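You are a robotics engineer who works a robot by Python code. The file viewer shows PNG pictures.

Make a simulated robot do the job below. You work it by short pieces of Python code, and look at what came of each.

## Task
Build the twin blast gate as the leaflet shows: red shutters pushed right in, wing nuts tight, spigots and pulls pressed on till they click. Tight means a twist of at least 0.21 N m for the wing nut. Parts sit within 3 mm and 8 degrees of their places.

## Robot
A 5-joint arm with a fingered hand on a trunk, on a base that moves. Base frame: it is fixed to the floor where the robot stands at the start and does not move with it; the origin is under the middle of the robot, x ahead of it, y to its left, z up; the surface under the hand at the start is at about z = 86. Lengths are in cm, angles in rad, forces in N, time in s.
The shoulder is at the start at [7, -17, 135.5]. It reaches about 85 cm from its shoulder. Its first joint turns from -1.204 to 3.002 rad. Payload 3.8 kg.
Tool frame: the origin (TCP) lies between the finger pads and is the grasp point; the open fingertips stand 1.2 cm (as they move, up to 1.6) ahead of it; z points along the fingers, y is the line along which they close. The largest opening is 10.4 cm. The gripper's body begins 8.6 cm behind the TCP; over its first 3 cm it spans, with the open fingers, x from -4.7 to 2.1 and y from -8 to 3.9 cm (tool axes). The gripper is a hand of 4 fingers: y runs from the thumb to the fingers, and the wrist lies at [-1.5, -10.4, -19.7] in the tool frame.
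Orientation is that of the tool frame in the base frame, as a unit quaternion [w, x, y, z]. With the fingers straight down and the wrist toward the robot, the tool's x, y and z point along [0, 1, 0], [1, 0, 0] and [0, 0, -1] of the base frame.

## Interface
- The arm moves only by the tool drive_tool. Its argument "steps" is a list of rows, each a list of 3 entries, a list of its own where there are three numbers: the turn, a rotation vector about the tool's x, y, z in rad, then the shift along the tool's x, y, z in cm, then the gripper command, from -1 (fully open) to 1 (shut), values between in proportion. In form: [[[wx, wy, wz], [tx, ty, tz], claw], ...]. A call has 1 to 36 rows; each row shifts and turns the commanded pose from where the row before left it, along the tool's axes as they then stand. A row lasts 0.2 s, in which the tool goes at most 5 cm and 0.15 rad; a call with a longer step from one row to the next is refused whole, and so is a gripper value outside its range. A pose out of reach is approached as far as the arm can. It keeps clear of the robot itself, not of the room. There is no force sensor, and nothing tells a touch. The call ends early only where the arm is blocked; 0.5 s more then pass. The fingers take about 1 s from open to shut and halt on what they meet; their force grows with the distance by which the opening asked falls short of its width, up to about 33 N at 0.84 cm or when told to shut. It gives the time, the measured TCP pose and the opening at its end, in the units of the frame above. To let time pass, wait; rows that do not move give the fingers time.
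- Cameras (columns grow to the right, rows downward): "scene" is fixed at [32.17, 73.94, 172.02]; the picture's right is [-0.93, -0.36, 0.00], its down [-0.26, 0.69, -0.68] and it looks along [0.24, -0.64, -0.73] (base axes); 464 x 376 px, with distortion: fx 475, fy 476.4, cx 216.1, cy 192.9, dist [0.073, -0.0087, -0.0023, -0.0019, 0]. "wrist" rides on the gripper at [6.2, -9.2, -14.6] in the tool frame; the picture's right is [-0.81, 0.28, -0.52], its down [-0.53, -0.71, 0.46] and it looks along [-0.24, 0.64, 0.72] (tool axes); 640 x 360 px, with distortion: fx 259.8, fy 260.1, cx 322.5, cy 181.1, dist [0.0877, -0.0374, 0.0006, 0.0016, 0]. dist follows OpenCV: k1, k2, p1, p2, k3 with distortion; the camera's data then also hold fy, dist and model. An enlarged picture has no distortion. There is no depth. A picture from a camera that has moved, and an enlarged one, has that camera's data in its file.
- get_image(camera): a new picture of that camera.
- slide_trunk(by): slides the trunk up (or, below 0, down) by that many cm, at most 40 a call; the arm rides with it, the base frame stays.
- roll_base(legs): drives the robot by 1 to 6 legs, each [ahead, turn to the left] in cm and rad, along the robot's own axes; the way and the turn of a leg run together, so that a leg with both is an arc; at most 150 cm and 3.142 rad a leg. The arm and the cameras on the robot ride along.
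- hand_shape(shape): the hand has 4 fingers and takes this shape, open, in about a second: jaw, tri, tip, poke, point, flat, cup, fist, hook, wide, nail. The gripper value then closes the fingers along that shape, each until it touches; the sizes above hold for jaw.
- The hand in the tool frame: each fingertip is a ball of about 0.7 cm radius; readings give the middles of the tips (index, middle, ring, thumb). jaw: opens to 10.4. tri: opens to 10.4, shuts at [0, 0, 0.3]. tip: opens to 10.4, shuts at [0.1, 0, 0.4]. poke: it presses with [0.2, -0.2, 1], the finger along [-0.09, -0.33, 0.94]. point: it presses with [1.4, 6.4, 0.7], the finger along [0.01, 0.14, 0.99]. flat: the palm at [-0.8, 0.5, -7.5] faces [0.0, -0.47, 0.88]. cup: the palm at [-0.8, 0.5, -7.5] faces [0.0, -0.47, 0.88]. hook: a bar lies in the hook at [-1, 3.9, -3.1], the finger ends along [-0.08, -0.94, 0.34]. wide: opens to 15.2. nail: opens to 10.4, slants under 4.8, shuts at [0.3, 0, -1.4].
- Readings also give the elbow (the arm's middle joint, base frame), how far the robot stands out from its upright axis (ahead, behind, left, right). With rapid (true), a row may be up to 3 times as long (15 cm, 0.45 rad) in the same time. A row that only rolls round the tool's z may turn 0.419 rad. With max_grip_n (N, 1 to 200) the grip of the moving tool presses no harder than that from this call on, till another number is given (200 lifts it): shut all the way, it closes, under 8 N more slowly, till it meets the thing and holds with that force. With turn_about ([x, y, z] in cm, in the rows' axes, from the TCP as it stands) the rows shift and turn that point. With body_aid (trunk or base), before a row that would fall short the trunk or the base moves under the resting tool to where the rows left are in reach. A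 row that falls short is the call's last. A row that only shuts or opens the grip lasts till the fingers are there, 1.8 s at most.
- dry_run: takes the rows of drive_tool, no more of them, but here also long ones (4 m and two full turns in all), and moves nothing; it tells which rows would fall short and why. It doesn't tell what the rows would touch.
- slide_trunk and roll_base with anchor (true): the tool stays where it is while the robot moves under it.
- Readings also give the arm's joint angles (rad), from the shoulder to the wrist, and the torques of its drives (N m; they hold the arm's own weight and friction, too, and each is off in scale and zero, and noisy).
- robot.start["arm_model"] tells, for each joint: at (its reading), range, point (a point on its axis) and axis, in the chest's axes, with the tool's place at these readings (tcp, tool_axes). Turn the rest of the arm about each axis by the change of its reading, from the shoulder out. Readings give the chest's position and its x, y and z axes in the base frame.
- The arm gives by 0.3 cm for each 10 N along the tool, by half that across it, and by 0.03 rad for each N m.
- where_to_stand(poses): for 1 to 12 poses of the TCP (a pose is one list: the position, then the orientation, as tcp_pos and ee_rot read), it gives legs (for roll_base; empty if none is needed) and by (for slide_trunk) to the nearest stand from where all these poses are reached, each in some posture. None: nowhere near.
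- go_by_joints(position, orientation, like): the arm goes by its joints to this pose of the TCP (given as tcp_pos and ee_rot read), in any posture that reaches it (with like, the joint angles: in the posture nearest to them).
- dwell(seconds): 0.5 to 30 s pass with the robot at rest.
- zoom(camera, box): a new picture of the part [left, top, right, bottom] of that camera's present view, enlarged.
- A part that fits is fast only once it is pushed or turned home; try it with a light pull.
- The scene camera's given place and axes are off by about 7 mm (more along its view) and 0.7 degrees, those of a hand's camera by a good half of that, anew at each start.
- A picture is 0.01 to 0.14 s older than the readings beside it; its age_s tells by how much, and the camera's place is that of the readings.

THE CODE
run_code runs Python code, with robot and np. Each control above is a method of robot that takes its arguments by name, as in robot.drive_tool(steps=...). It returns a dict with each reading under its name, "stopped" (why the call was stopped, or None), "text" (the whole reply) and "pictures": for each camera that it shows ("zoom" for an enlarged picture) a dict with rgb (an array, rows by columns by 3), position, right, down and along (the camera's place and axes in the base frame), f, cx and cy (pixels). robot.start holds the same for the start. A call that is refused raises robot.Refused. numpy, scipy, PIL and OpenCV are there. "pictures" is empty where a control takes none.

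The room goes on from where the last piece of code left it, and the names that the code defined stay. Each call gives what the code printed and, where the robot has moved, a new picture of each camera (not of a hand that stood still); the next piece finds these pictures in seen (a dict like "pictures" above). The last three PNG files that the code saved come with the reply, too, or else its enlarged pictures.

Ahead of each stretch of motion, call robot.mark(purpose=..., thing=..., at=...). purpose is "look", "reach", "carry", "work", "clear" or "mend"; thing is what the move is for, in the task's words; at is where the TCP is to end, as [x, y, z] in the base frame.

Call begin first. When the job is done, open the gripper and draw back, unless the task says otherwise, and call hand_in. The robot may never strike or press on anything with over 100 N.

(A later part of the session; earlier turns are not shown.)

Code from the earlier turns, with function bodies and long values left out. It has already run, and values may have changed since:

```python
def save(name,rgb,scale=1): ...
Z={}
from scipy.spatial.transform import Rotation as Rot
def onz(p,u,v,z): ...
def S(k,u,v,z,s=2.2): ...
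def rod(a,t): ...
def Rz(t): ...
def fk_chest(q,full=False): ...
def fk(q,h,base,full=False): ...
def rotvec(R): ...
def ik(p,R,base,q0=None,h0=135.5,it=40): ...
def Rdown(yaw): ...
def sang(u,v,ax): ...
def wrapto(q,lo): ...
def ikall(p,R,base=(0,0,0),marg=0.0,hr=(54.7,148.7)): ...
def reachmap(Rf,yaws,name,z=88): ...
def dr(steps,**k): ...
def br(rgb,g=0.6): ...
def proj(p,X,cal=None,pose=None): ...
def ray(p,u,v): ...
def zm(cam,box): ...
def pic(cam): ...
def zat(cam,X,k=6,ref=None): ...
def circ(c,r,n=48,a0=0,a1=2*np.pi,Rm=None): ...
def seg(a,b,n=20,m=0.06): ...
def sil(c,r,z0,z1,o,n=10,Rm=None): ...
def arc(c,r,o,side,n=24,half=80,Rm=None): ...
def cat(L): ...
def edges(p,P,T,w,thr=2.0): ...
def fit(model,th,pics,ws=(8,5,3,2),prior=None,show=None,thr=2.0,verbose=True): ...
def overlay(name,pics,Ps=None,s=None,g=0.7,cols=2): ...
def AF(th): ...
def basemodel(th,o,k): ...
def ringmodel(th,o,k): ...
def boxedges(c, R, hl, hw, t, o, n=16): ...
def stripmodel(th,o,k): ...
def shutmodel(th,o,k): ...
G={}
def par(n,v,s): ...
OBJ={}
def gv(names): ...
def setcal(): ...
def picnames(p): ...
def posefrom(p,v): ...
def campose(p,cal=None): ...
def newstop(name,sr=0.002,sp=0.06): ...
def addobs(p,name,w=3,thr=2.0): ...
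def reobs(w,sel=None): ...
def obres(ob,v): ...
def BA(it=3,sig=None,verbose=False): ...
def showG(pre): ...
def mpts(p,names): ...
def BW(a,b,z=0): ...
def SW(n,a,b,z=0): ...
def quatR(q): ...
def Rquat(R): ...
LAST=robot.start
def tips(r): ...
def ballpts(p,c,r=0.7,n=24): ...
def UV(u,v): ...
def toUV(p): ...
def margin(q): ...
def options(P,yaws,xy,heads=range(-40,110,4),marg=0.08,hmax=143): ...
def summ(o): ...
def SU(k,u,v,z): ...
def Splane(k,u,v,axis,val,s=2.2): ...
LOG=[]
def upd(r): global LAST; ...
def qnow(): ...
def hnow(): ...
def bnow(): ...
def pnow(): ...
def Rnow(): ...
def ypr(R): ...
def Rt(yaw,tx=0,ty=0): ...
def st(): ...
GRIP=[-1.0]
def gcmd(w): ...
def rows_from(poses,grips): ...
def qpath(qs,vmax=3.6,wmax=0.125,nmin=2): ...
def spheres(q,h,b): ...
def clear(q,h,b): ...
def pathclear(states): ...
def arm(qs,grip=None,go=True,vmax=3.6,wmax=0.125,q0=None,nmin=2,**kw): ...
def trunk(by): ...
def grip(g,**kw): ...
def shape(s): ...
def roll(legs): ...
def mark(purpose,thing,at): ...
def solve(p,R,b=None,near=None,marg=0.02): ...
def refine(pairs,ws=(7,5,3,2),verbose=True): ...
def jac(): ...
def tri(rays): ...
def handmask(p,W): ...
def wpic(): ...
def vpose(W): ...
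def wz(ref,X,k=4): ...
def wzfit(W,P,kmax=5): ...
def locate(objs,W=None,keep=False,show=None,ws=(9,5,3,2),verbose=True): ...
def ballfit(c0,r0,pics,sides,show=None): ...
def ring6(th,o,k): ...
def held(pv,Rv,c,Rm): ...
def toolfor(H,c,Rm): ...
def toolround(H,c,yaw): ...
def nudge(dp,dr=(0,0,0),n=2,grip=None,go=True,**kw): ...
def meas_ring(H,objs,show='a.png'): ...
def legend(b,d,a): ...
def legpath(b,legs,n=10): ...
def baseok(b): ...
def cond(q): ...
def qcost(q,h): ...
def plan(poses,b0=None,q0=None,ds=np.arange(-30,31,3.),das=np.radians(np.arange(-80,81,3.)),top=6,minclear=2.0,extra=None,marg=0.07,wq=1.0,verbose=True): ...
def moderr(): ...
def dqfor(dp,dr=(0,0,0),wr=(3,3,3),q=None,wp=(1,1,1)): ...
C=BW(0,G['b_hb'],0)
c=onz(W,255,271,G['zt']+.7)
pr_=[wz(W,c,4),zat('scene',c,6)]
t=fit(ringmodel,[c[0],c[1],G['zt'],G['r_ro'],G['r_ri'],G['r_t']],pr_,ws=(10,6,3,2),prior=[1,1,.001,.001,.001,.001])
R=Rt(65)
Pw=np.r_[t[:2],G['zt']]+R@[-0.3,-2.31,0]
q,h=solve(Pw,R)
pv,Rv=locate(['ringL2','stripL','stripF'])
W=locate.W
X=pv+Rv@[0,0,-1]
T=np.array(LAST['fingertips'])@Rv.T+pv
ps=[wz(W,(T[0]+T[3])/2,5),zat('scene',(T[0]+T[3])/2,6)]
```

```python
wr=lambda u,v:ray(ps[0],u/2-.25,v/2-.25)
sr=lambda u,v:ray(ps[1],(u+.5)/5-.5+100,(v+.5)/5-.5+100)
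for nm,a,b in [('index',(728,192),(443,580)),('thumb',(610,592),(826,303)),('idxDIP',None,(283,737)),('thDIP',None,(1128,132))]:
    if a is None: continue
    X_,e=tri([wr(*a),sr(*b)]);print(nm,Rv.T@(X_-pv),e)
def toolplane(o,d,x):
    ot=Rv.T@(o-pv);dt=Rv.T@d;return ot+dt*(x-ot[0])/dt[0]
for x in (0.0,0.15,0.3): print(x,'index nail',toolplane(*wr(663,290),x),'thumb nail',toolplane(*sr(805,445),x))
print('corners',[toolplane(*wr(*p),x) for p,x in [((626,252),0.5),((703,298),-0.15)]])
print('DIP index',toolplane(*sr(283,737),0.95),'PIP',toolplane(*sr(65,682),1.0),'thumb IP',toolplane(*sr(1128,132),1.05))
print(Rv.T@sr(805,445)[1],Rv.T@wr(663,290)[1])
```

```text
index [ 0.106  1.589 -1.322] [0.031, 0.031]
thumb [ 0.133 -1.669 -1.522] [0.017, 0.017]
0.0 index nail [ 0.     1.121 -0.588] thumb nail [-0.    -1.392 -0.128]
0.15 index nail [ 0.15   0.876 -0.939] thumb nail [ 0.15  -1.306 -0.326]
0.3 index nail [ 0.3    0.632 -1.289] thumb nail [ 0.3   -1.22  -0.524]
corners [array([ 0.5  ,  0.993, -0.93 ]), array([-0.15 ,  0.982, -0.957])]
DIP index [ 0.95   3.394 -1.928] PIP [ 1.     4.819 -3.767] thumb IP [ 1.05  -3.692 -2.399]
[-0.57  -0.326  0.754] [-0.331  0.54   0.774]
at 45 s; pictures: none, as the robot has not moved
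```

```python
Pc=np.r_[gv(['ringL2x','ringL2y']),G['zt']];R=Rt(65)
q,h=solve(Pc+R@[-0.1,0,0],R);arm(q,grip=gcmd(5.9),nmin=5);st();print(LAST['fingertips'])
pv,Rv=locate(['ringL2','stripL','stripF']);W=locate.W;T=np.array(LAST['fingertips'])@Rv.T+pv;X=(T[0]+T[3])/2
ps=[wz(W,X,2.6),zat('scene',X,6)]
save('a.png',br(ps[0]['rgb'],0.45),2)
save('b.png',br(ps[1]['rgb'][60:330,60:400],0.45),3.5)
```

```text
t 46.5 tcp [70.63 23.05 98.01] ypr [64.93  -0.336  0.075] w 5.86 q [-0.89   1.962  1.749 -0.084  1.852] h 134.61 base [ 8.97   7.94  56.961] moderr [ 0.015 -0.133 -0.185] [ 0.001 -0.001 -0.002] tq [ 9.45  8.15 -1.15 -0.18  0.19]
[[0.06, 3.63, -0.63], [-0.93, -0.38, -4.81], [-2.6, -0.66, -5.5], [-0.04, -3.74, -0.69]]
vis [70.584 23.115 97.97 ] [65.034 -0.217  0.224] adj [ 1.808  1.652  1.604 -0.046  0.065 -0.04 ] n [('ringL2', 120), ('stripL', 120), ('stripF', 68)] med 0.15 inl 1.00
at 46 s; pictures: scene, wrist, a.png, b.png
```

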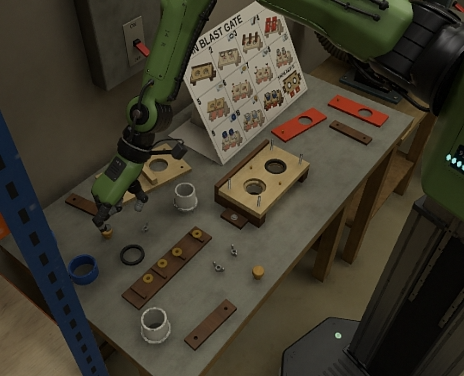

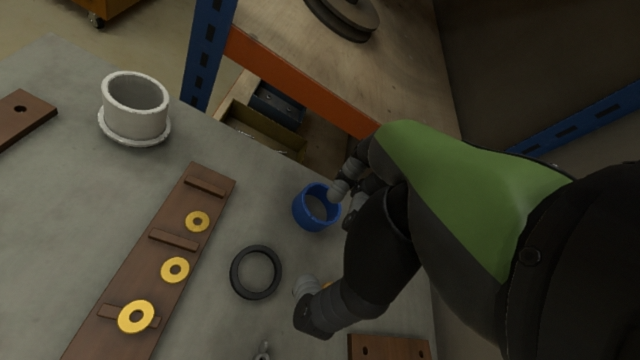

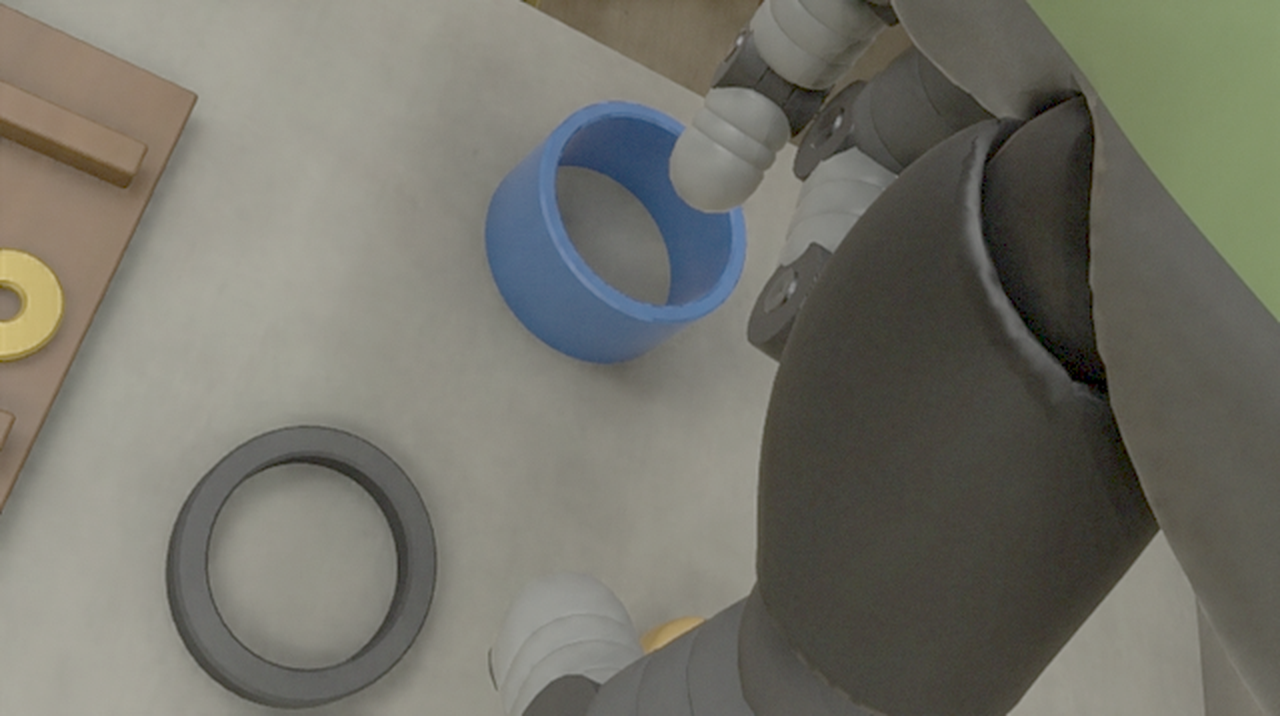

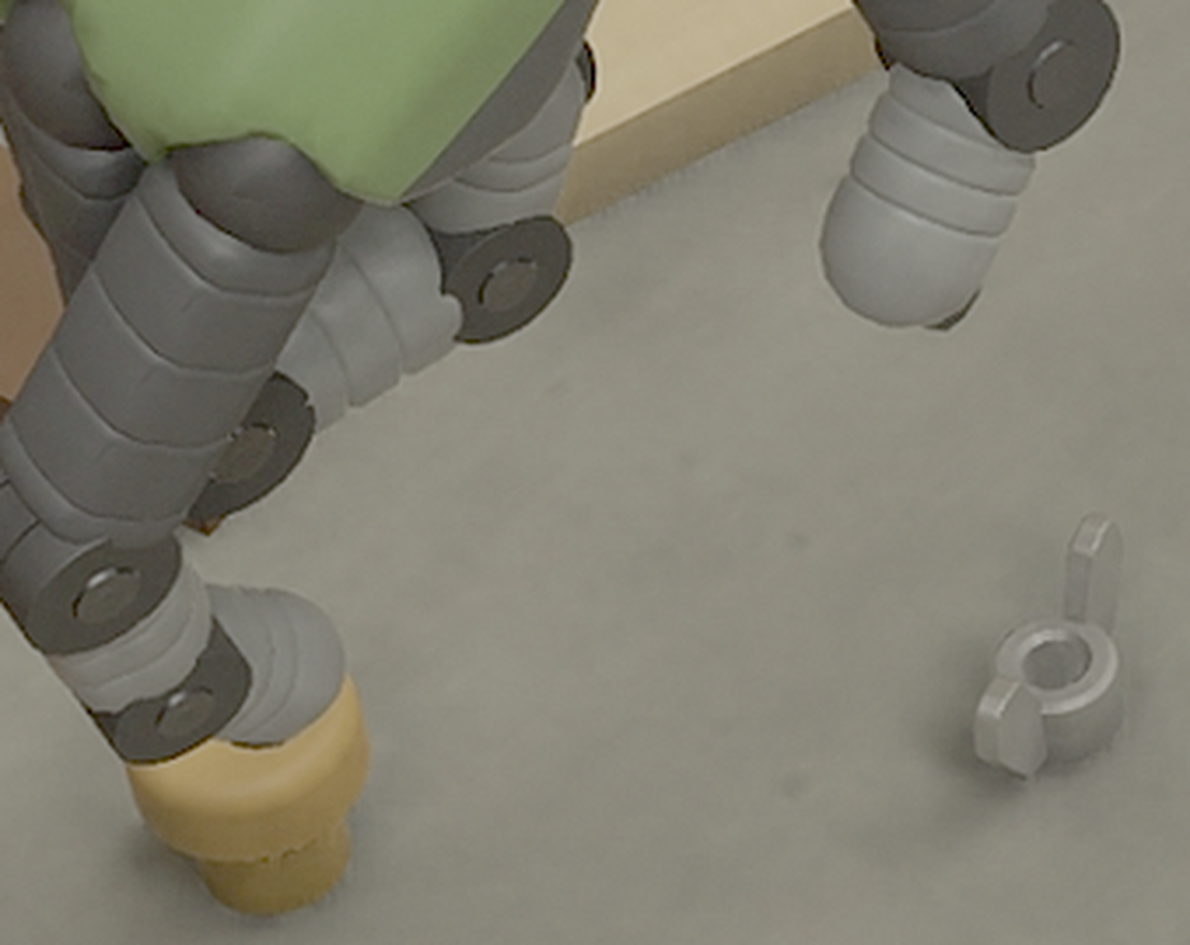

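```python
sr=lambda u,v:ray(ps[1],(u+.5)/3.5-.5+60,(v+.5)/3.5-.5+60)
for nm,a,b in [('index',(716,166),(275,668)),('thumb',(566,650),(906,243))]:
    X_,e=tri([wr(*a),sr(*b)]);print(nm,Rv.T@(X_-pv),e)
X_,e=tri([wr(490,660),sr(945,327)]);print('thumb nail corner',Rv.T@(X_-pv),e)
print(Rv.T@(Pc-pv))
```

```text
index [-0.171  3.584 -0.532] [0.043, 0.043]
thumb [-0.191 -3.8   -0.609] [0.023, 0.023]
thumb nail corner [ 0.174 -3.897  0.449] [0.037, 0.037]
[ 0.142 -0.107 12.124]
at 46 s; pictures: none, as the robot has not moved
```

```python
q,ep,er=dqfor(Rv@[0.22,-0.05,0],wr=(30,30,30),wp=(1,1,0.01));arm(q,grip=gcmd(5.5),nmin=3);st()
pv,Rv=locate(['ringL2','stripL','stripF']);print(Rv.T@(Pc-pv),LAST['fingertips'])
trunk(G['zt']+0.3-pv[2]-0.2);st()
pv,Rv=locate(['ringL2','stripL','stripF']);print(Rv.T@(Pc-pv),LAST['fingertips']);W=locate.W
overlay('a.png',[wz(W,Pc,2.6),zat('scene',Pc,6)],g=0.5)
```

```text
t 47.5 tcp [70.51 23.16 98.08] ypr [64.93  -0.336  0.075] w 5.5 q [-0.888  1.96   1.756 -0.091  1.85 ] h 134.6 base [ 8.98   7.95  56.961] moderr [ 0.041 -0.089 -0.113] [-0.    -0.    -0.002] tq [ 9.64  8.21 -0.97 -0.12  0.19]
vis [70.46  23.308 98.026] [65.045 -0.328  0.207] adj [ 1.081  0.686  0.595 -0.05   0.148 -0.054] n [('ringL2', 120), ('stripL', 120), ('stripF', 70)] med 0.15 inl 1.00
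[-0.048 -0.253 12.178] [[0.02, 3.48, -0.92], [-0.91, -0.36, -4.73], [-2.6, -0.66, -5.5], [-0.04, -3.51, -0.94]]
t 49.5 tcp [70.48 23.31 86.13] ypr [64.93  -0.199  0.162] w 5.5 q [-0.89   1.965  1.756 -0.091  1.855] h 122.5 base [ 8.99   7.92  56.961] moderr [0.031 0.033 0.028] [ 0.     0.001 -0.002] tq [ 9.15  8.04 -0.89 -0.21  0.19]
vis [70.58  23.441 86.098] [65.013 -0.145  0.235] adj [ 1.488  1.651 -0.993  0.1    0.131 -0.032] n [('ringL2', 62), ('stripL', 39), ('stripF', 0)] med 0.15 inl 0.99
[ 0.048 -0.355  0.25 ] [[0.02, 3.48, -0.92], [-0.91, -0.36, -4.73], [-2.6, -0.66, -5.5], [-0.04, -3.51, -0.94]]
at 49 s; pictures: scene, wrist, a.png
```

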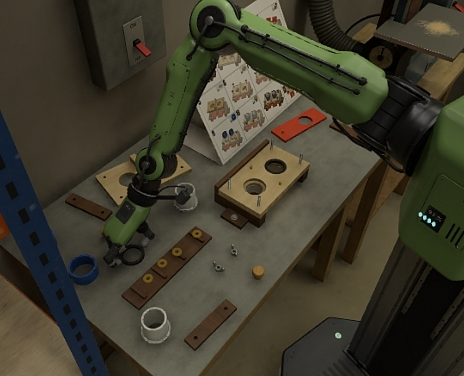

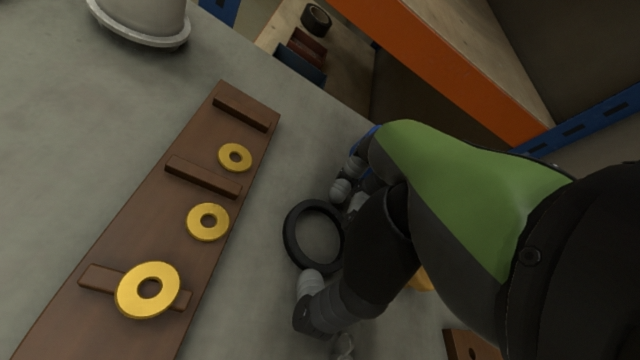

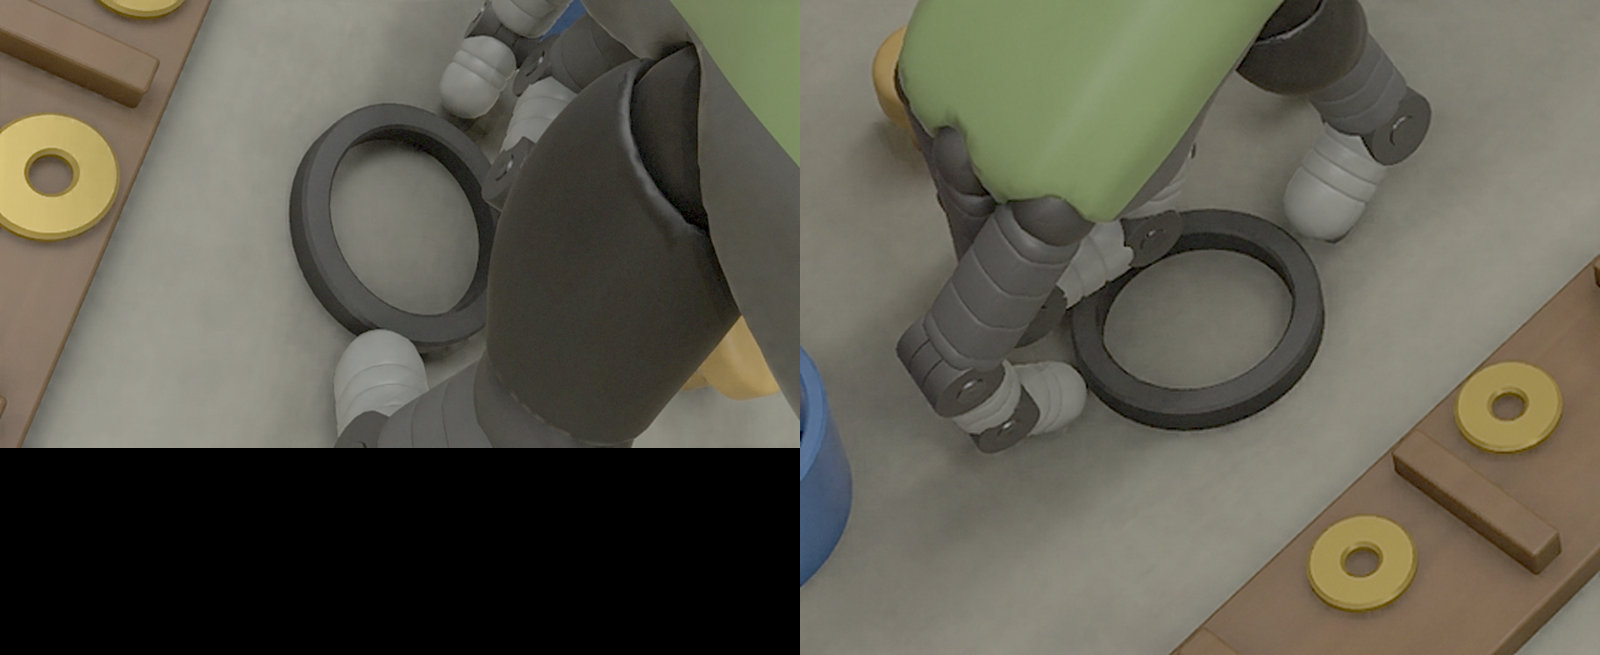

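```python
q,ep,er=dqfor(Rv@[0.0,-0.28,0],wr=(30,30,30),wp=(1,1,0.01));print(ep);arm(q,grip=gcmd(5.05),nmin=3);st();print(LAST['fingertips'])
pv,Rv=locate(['ringL2','stripL']);print(Rv.T@(Pc-pv))
ftz=np.mean([LAST['fingertips'][0][2],LAST['fingertips'][3][2]])
trunk(G['zt']+ftz+0.95-pv[2]);st()
pv,Rv=locate(['stripL']);print(Rv.T@(Pc-pv),LAST['fingertips']);W=locate.W
overlay('a.png',[wz(W,Pc,2.6),zat('scene',Pc,6)],g=0.5)
```

```text
[-0.   -0.    0.23]
t 50.8 tcp [70.47 23.06 86.01] ypr [64.93  -0.336  0.075] w 5.28 q [-0.89   1.953  1.758 -0.094  1.843] h 122.49 base [ 9.01   7.91  56.966] moderr [0.06  0.064 0.136] [ 0.001 -0.    -0.002] tq [ 8.12  7.6  -0.64 -0.09  0.17]
[[-0.07, 3.12, -0.91], [-0.9, -0.3, -5.16], [-2.52, -0.71, -5.99], [0.06, -2.96, -1.28]]
vis [70.552 23.151 85.997] [64.653 -0.311  0.232] adj [ 0.082  2.307 -4.828  0.082  0.091 -0.013] n [('ringL2', 54), ('stripL', 34)] med 0.21 inl 0.99
[ 0.145 -0.082  0.151]
t 51.6 tcp [70.41 22.9  85.62] ypr [64.93  -0.336  0.075] w 5.08 q [-0.888  1.953  1.759 -0.096  1.843] h 122.34 base [ 8.81   7.86  56.954] moderr [ 0.163 -0.097 -0.179] [-0.001  0.002 -0.001] tq [ 6.78  7.21 -0.3   0.09  0.17]
vis [70.36  22.995 85.597] [64.911 -0.387  0.131] adj [ 0.028  0.118  0.443 -0.05   0.095 -0.023] n [('stripL', 32)] med 0.32 inl 1.00
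[ 0.038  0.144 -0.249] [[0.03, 3.01, -1.25], [-0.86, -0.32, -5.54], [-2.46, -0.54, -6.16], [0.02, -3.2, -1.29]]
at 52 s; pictures: scene, wrist, a.png
```

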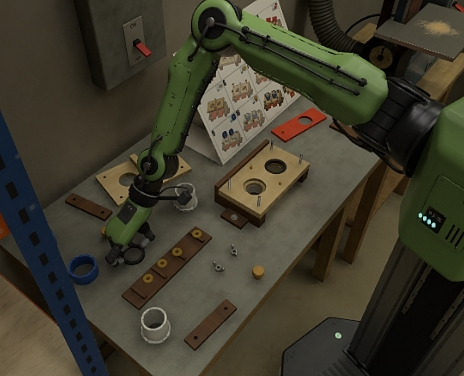

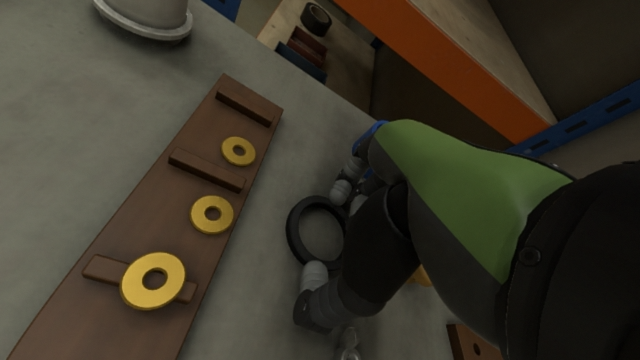

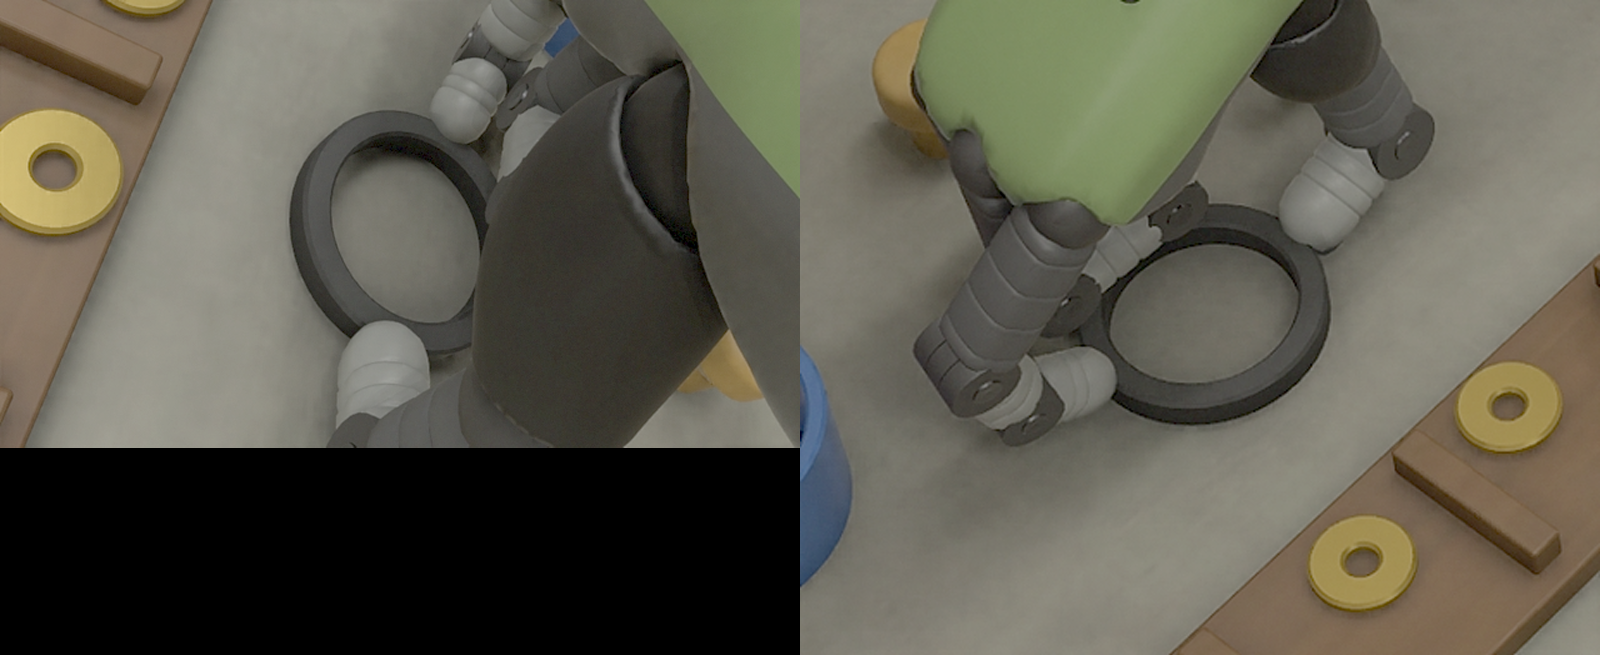

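```python
GRIP[0]=1.0
upd(robot.drive_tool(steps=[[[0,0,0],[0,0,0],1.0]]*5,max_grip_n=8));st();print(LAST['fingertips'])
W=wpic();overlay('a.png',[wz(W,Pc,3.2),zat('scene',Pc,6)],g=0.5)
```

```text
t 52.7 tcp [70.42 22.87 85.59] ypr [64.93  -0.336  0.075] w 5.01 q [-0.888  1.951  1.759 -0.098  1.841] h 122.34 base [ 8.82   7.86  56.957] moderr [ 0.124 -0.076 -0.178] [-0.001  0.003 -0.   ] tq [ 7.47  7.36 -0.21  0.24  0.2 ]
[[0.03, 3.01, -1.25], [-0.89, -0.18, -5.78], [-2.48, -0.46, -6.61], [0.06, -2.96, -1.24]]
at 53 s; pictures: scene, wrist, a.png
```

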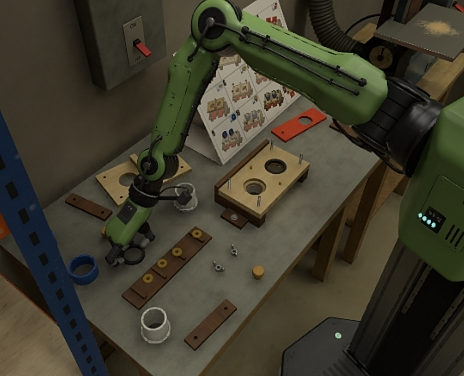

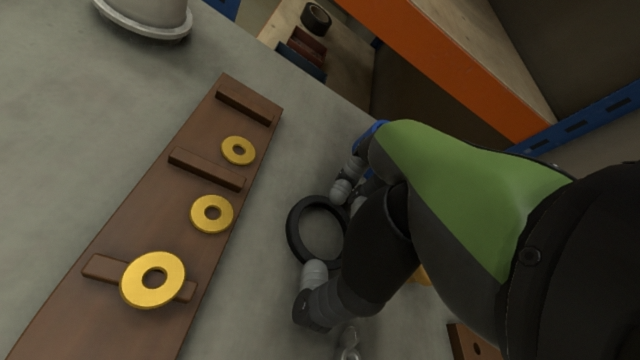

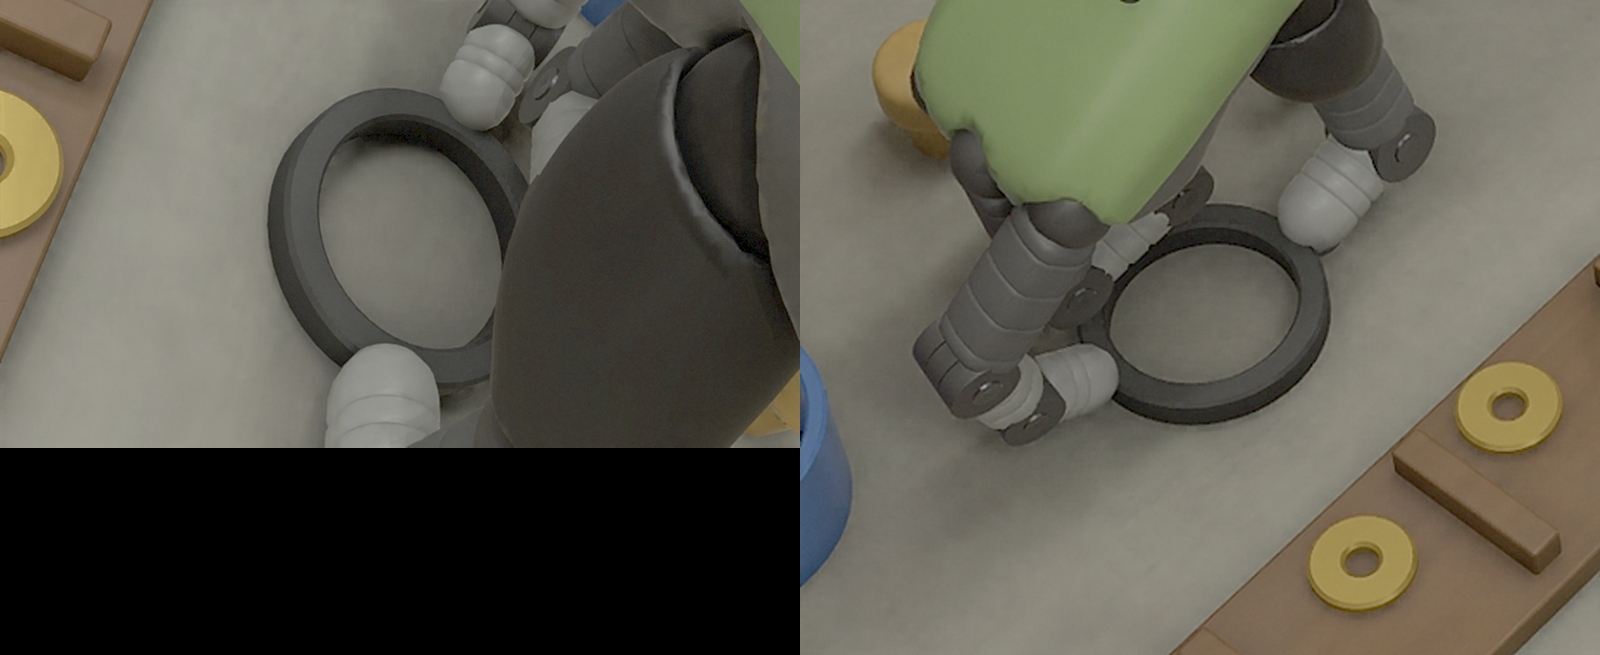

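```python
mark('carry','seal ring',C+[0,0,0])
trunk(1.5);st();print(LAST['fingertips'])
W=wpic();overlay('a.png',[wz(W,Pc+[0,0,1.5],3.2),zat('scene',Pc,6)],g=0.5)
```

```text
t 53.6 tcp [70.23 22.94 86.97] ypr [65.042 -0.199  0.161] w 5.05 q [-0.892  1.953  1.758 -0.094  1.843] h 123.7 base [ 9.01   7.92  56.961] moderr [-0.141  0.    -0.036] [0.001 0.001 0.   ] tq [ 9.2   9.11 -1.26 -0.02  0.3 ]
[[0.03, 3.01, -1.25], [-0.91, -0.3, -5.76], [-2.47, -0.51, -6.5], [0.06, -2.96, -1.24]]
at 54 s; pictures: scene, wrist, a.png
```

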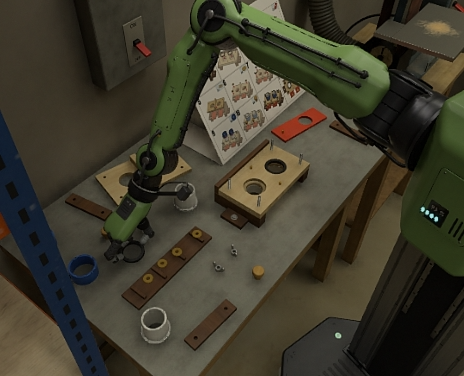

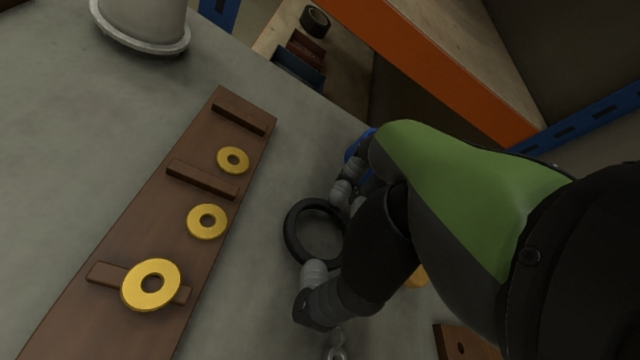

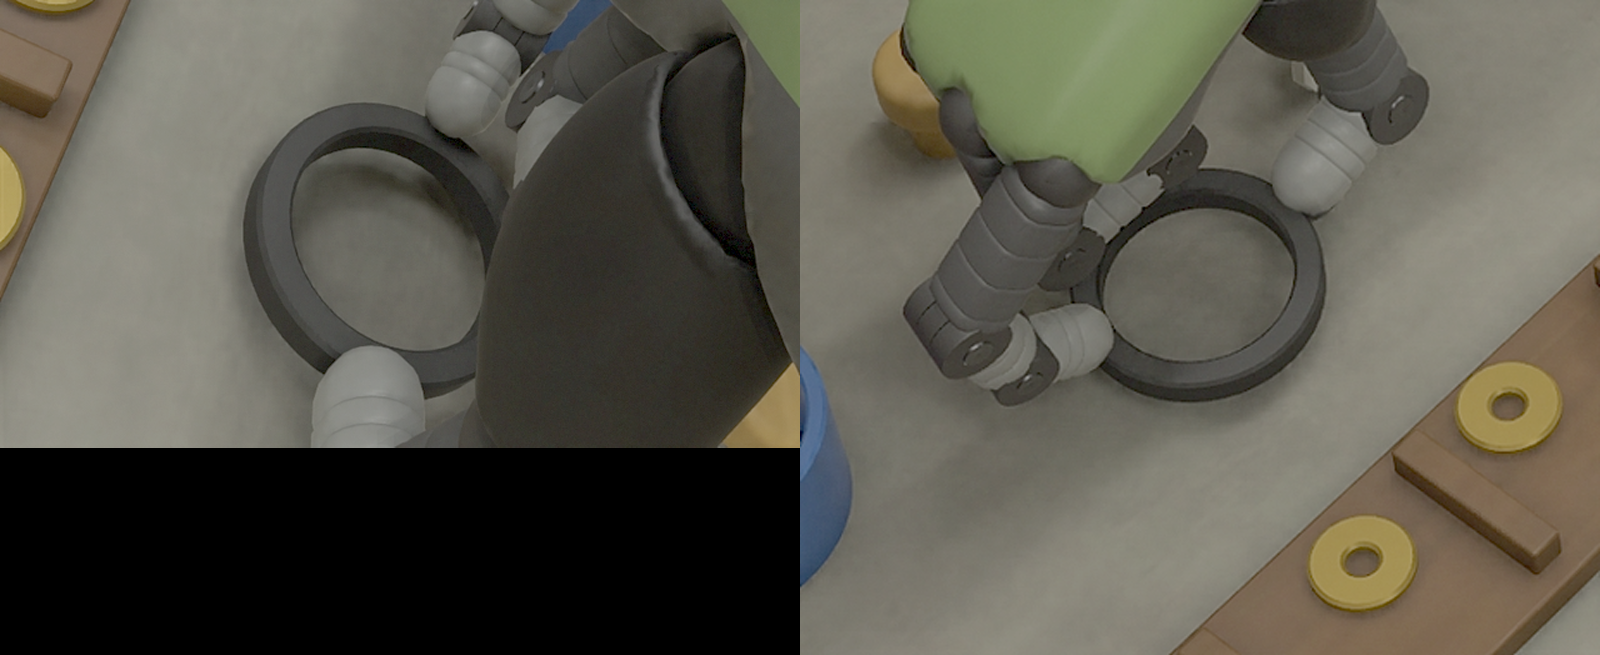

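```python
def fitring(H0,objs,ws=(8,6,3,2),both=True,show='a.png',keep=False,prior=[.3,.3,.3,.2,.2]):
    W=wpic();pv,Rv=locate(objs,W,keep=keep);X=pv+Rv@H0[0];Rm=Rv@H0[1]
    pr_=[wz(W,X,3.5)]+([zat('scene',X,6)] if both else [])
    t=fit(ring6,np.r_[X,-Rm[1,2],Rm[0,2]],pr_,ws=ws,prior=prior,show=show)
    H=held(pv,Rv,t[:3],Rot.from_rotvec([t[3],t[4],0]).as_matrix());print('in hand',H[0],np.degrees(np.arcsin(H[1][:2,2])))
    return pv,Rv,t,H
H0=(np.array([0.1,0,-0.1]),Rot.from_rotvec([0,-0.17,0]).as_matrix()@np.diag([1,-1,-1.]))
pv,Rv,t,H=fitring(H0,['stripL'],ws=(12,8,5,3,2),show='b.png')
trunk(11);st()
pv,Rv,t,H=fitring(H,['stripL','stripF'])
```

```text
vis [70.286 22.976 87.041] [64.898 -0.177  0.271] adj [-0.286 -0.243  0.39   0.056  0.036  0.071] n [('stripL', 46)] med 0.23 inl 1.00
fit [70.427 23.09  87.06  -0.022 -0.19 ] n 139 med 0.63 inl 0.72
in hand [-0.079  0.163 -0.019] [10.655 -3.271]
t 55.5 tcp [70.3  22.7  98.02] ypr [65.041 -0.311  0.186] w 5.05 q [-0.89   1.951  1.759 -0.096  1.841] h 134.68 base [ 8.94   7.86  56.961] moderr [-0.031 -0.196 -0.006] [0.001 0.002 0.001] tq [ 9.49  9.09 -1.27 -0.01  0.3 ]
vis [70.321 22.691 97.969] [65.034 -0.278  0.237] adj [ 0.313  0.144 -0.036  0.021 -0.009 -0.051] n [('stripL', 124), ('stripF', 73)] med 0.25 inl 1.00
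fit [70.344 22.908 97.887 -0.1   -0.066] n 169 med 0.31 inl 0.98
in hand [0.07  0.206 0.083] [6.045 3.853]
at 55 s; pictures: scene, wrist, b.png, a.png
```

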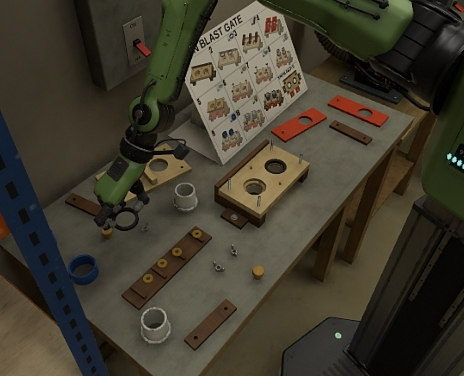

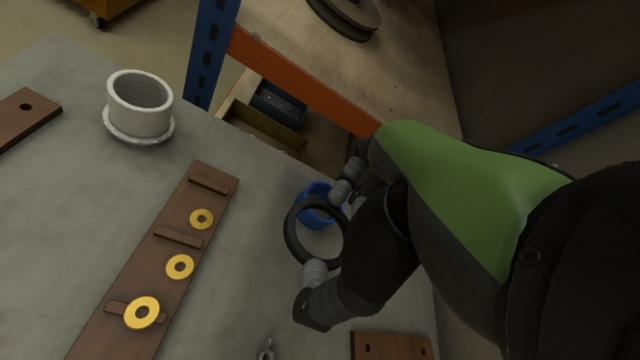

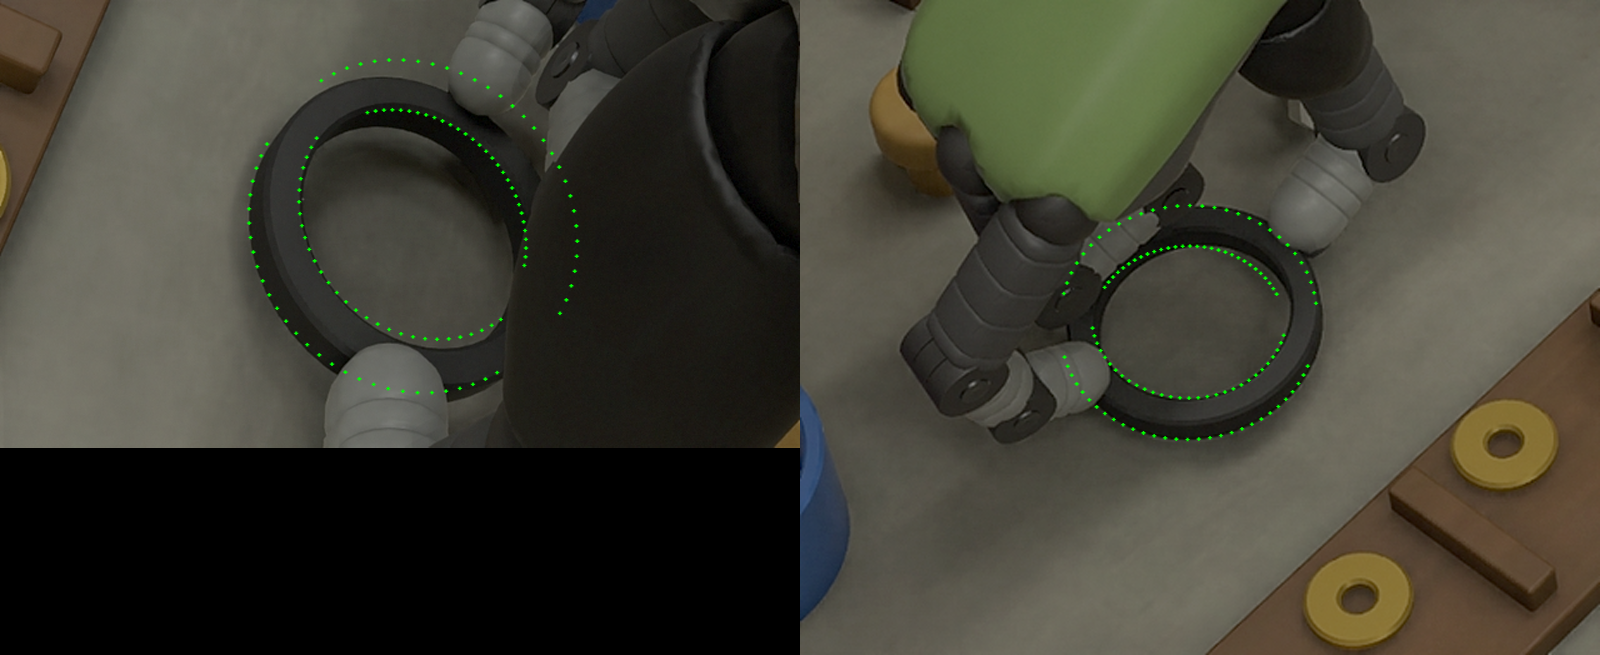

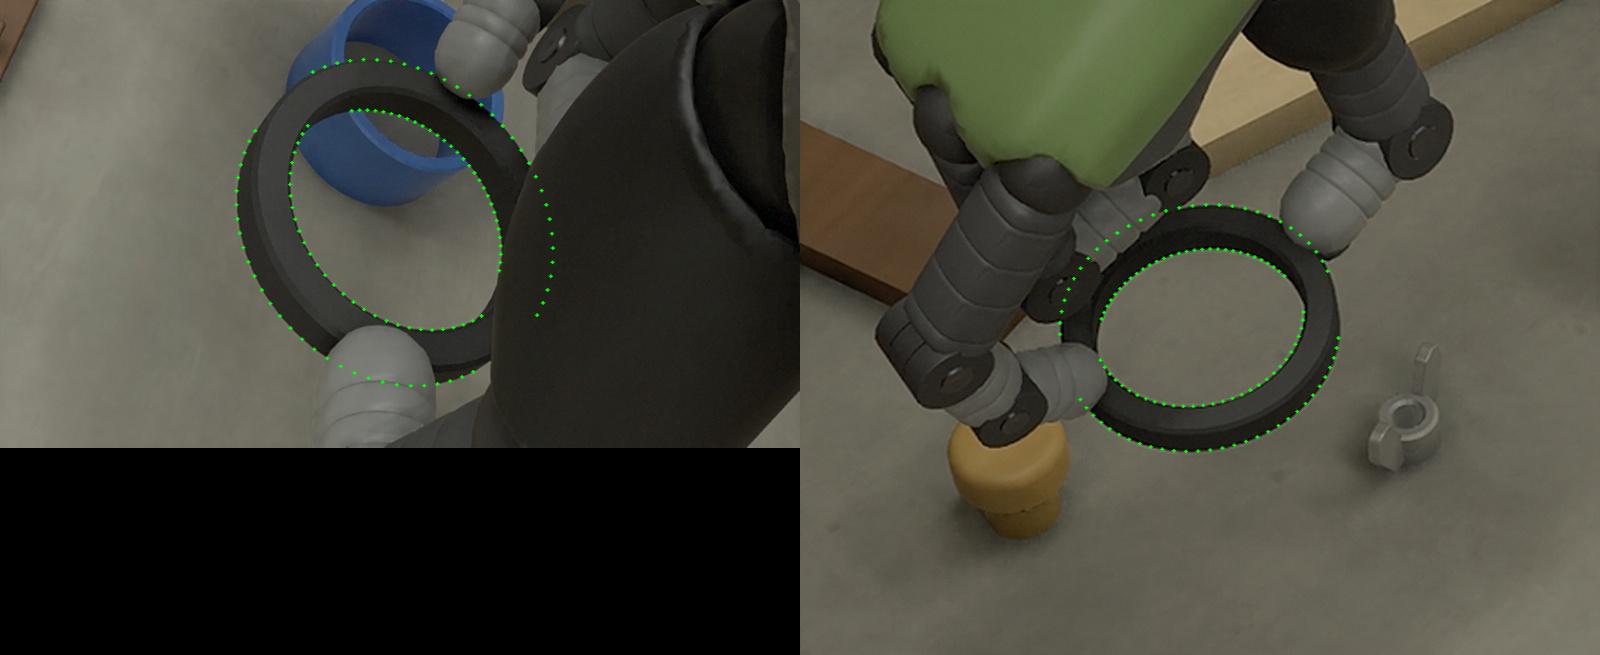

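```python
C=BW(0,G['b_hb'],0)
res=plan([toolround(H,C,y) for y in (35,50,65,80)])
```

```text
c 1.68 d 0 a -32 pose 2 [65. -4.  6.] [-0.924  1.766  2.18  -0.094  1.273] h 129.5 uv [ 12. -26.] hd 25 cond [0.8 3.8] clear 12.8 leaflet
c 1.69 d -3 a -29 pose 2 [65. -4.  6.] [-0.902  1.776  2.153 -0.094  1.331] h 129.1 uv [  9. -27.] hd 28 cond [0.8 3.8] clear 12.8 leaflet
c 1.72 d -3 a -26 pose 2 [65. -4.  6.] [-0.937  1.675  2.114 -0.091  1.265] h 131.4 uv [  9. -27.] hd 31 cond [0.7 3.6] clear 12.8 leaflet
c 1.73 d -6 a -23 pose 2 [65. -4.  6.] [-0.917  1.684  2.089 -0.095  1.322] h 131.1 uv [  7. -28.] hd 34 cond [0.8 3.5] clear 12.8 leaflet
c 1.75 d -9 a -20 pose 2 [65. -4.  6.] [-0.898  1.695  2.062 -0.098  1.378] h 130.8 uv [  4. -29.] hd 37 cond [0.8 3.5] clear 12.8 leaflet
c 1.76 d -6 a -26 pose 2 [65. -4.  6.] [-0.882  1.786  2.125 -0.094  1.389] h 128.8 uv [  7. -28.] hd 31 cond [0.8 3.7] clear 12.8 leaflet
at 55 s; pictures: none, as the robot has not moved
```

```python
o=res[0];roll([(o[1],o[2])]);st()
p,R=toolround(H,C,65);q,h=solve(p,R);arm(q,go=False);arm(q,vmax=2.5,wmax=0.1);st()
assert LAST['grip_width']>4.8
trunk(p[2]+1.0-pnow()[2]);st()
pv,Rv,t,H=fitring(H,['base'],ws=(5,3,2),prior=[.15,.15,.15,.05,.05],keep=True);print(t[:3]-C)
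```

```text
t 61.7 tcp [ 69.01 -11.82  97.97] ypr [33.181 -0.302  0.163] w 5.06 q [-0.89   1.951  1.759 -0.096  1.84 ] h 134.68 base [ 8.89   7.9   25.056] moderr [ 0.056 -0.035 -0.055] [0.002 0.002 0.001] tq [ 9.2   7.94 -1.21 -0.21  0.21]
8 rows ({'lever': 6.0, 'leaflet': -0.9}, 'tcp z 95.4..98.0')
dry: every row is in reach
t 64.3 tcp [50.58 -1.98 96.05] ypr [65.011 -4.094  6.425] w 5.0 q [-0.925  1.763  2.173 -0.082  1.271] h 134.7 base [ 9.04   7.77  25.086] moderr [-0.171  0.029  0.036] [0.003 0.001 0.   ] tq [5.83 7.03 1.61 0.42 0.28]
t 65.4 tcp [50.54 -1.99 91.93] ypr [64.986 -4.097  6.433] w 5.0 q [-0.925  1.763  2.171 -0.08   1.272] h 130.59 base [ 8.76   7.85  25.089] moderr [ 0.029 -0.031  0.041] [0.003 0.001 0.   ] tq [5.69 6.78 1.37 0.37 0.21]
vis [50.513 -1.993 91.956] [64.888 -3.991  6.454] adj [ 0.092  0.092  0.019 -0.027 -0.003  0.026] n [('base', 146)] med 0.11 inl 0.97
fit [50.613 -1.701 91.972  0.015 -0.069] n 130 med 0.18 inl 0.84
in hand [0.033 0.308 0.009] [9.677 1.513]
[-0.018 -0.008  1.151]
at 65 s; pictures: scene, wrist, a.png
```

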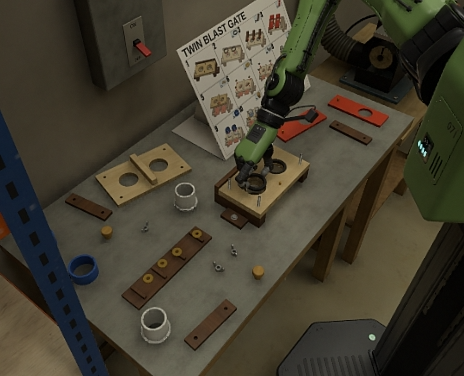

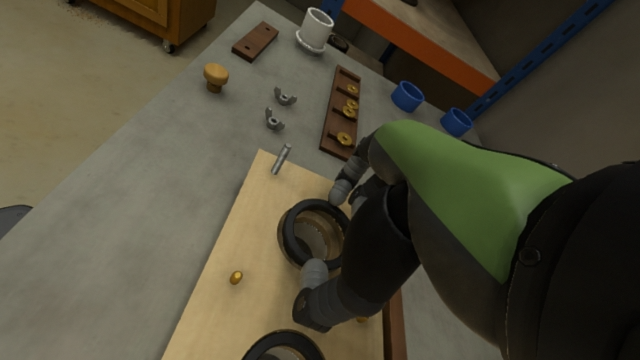

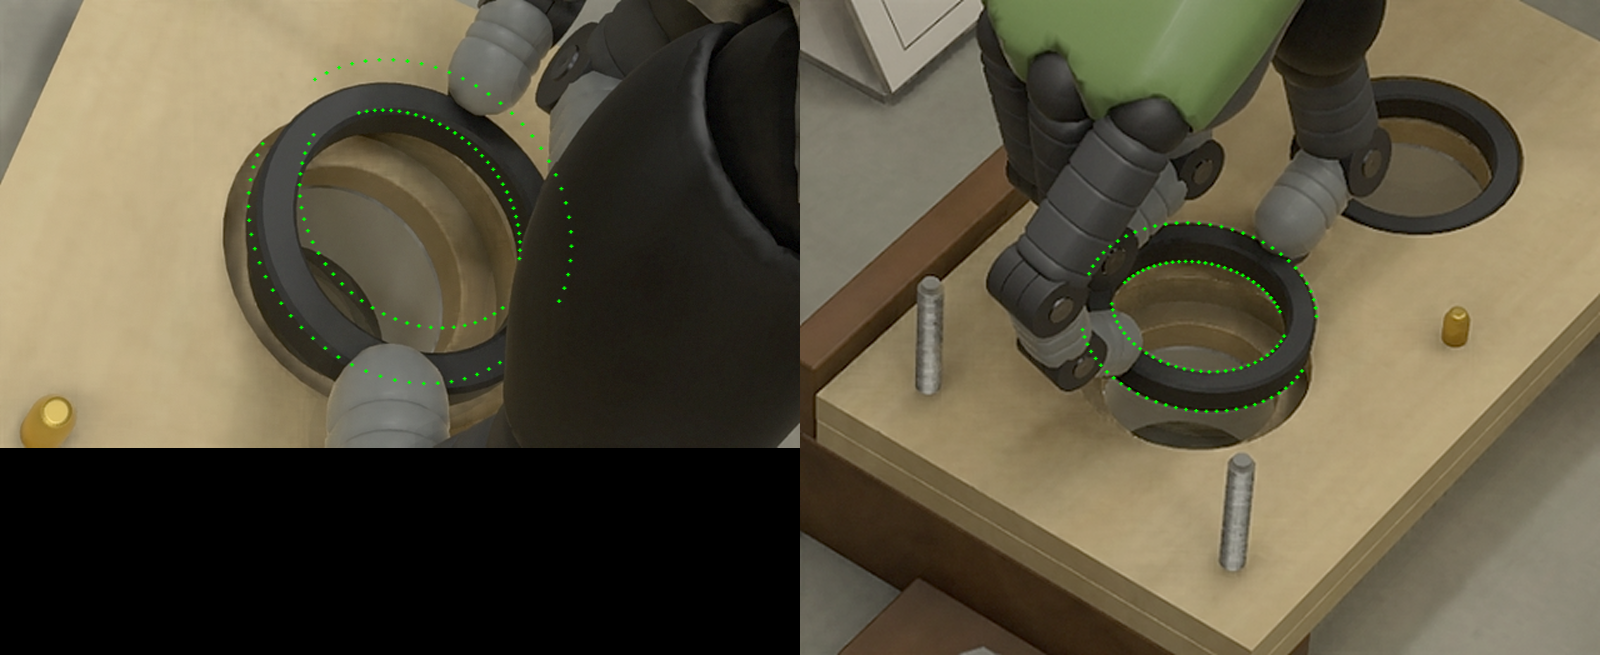

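```python
print(LOG[-3]['stopped'])
Z['wall2']=zm('scene',[60,0,260,162]);Z['e2']=zm('scene',[200,105,277,168]);Z['d2']=zm('scene',[235,50,312,113])
save('b.png',np.hstack([br(Z['wall']['rgb']),br(Z['wall2']['rgb'])]),1.7)
save('c.png',np.hstack([br(Z['e']['rgb']),br(Z['e2']['rgb'])]),1.7)
W=locate.W;X=pv+Rv@[0.1,-0.1,0.15]
pr_=[wz(W,X,3.5),zat('scene',X,6)]
t=fit(ring6,np.r_[X,0,0],pr_[:1],ws=(8,6,3,2),prior=[.3,.3,.3,.1,.1]);t=fit(ring6,t,pr_,ws=(6,4,3,2),prior=[.3,.3,.3,.1,.1],show='a.png');print(t[:3]-C,Rv.T@(t[:3]-pv))
```

```text
None
fit [50.727 -1.869 91.517  0.021 -0.105] n 53 med 0.22 inl 0.91
fit [50.663 -1.967 91.691  0.012 -0.078] n 159 med 0.16 inl 0.91
[ 0.032 -0.274  0.87 ] [-0.155  0.069  0.255]
at 65 s; pictures: b.png, c.png, a.png
```

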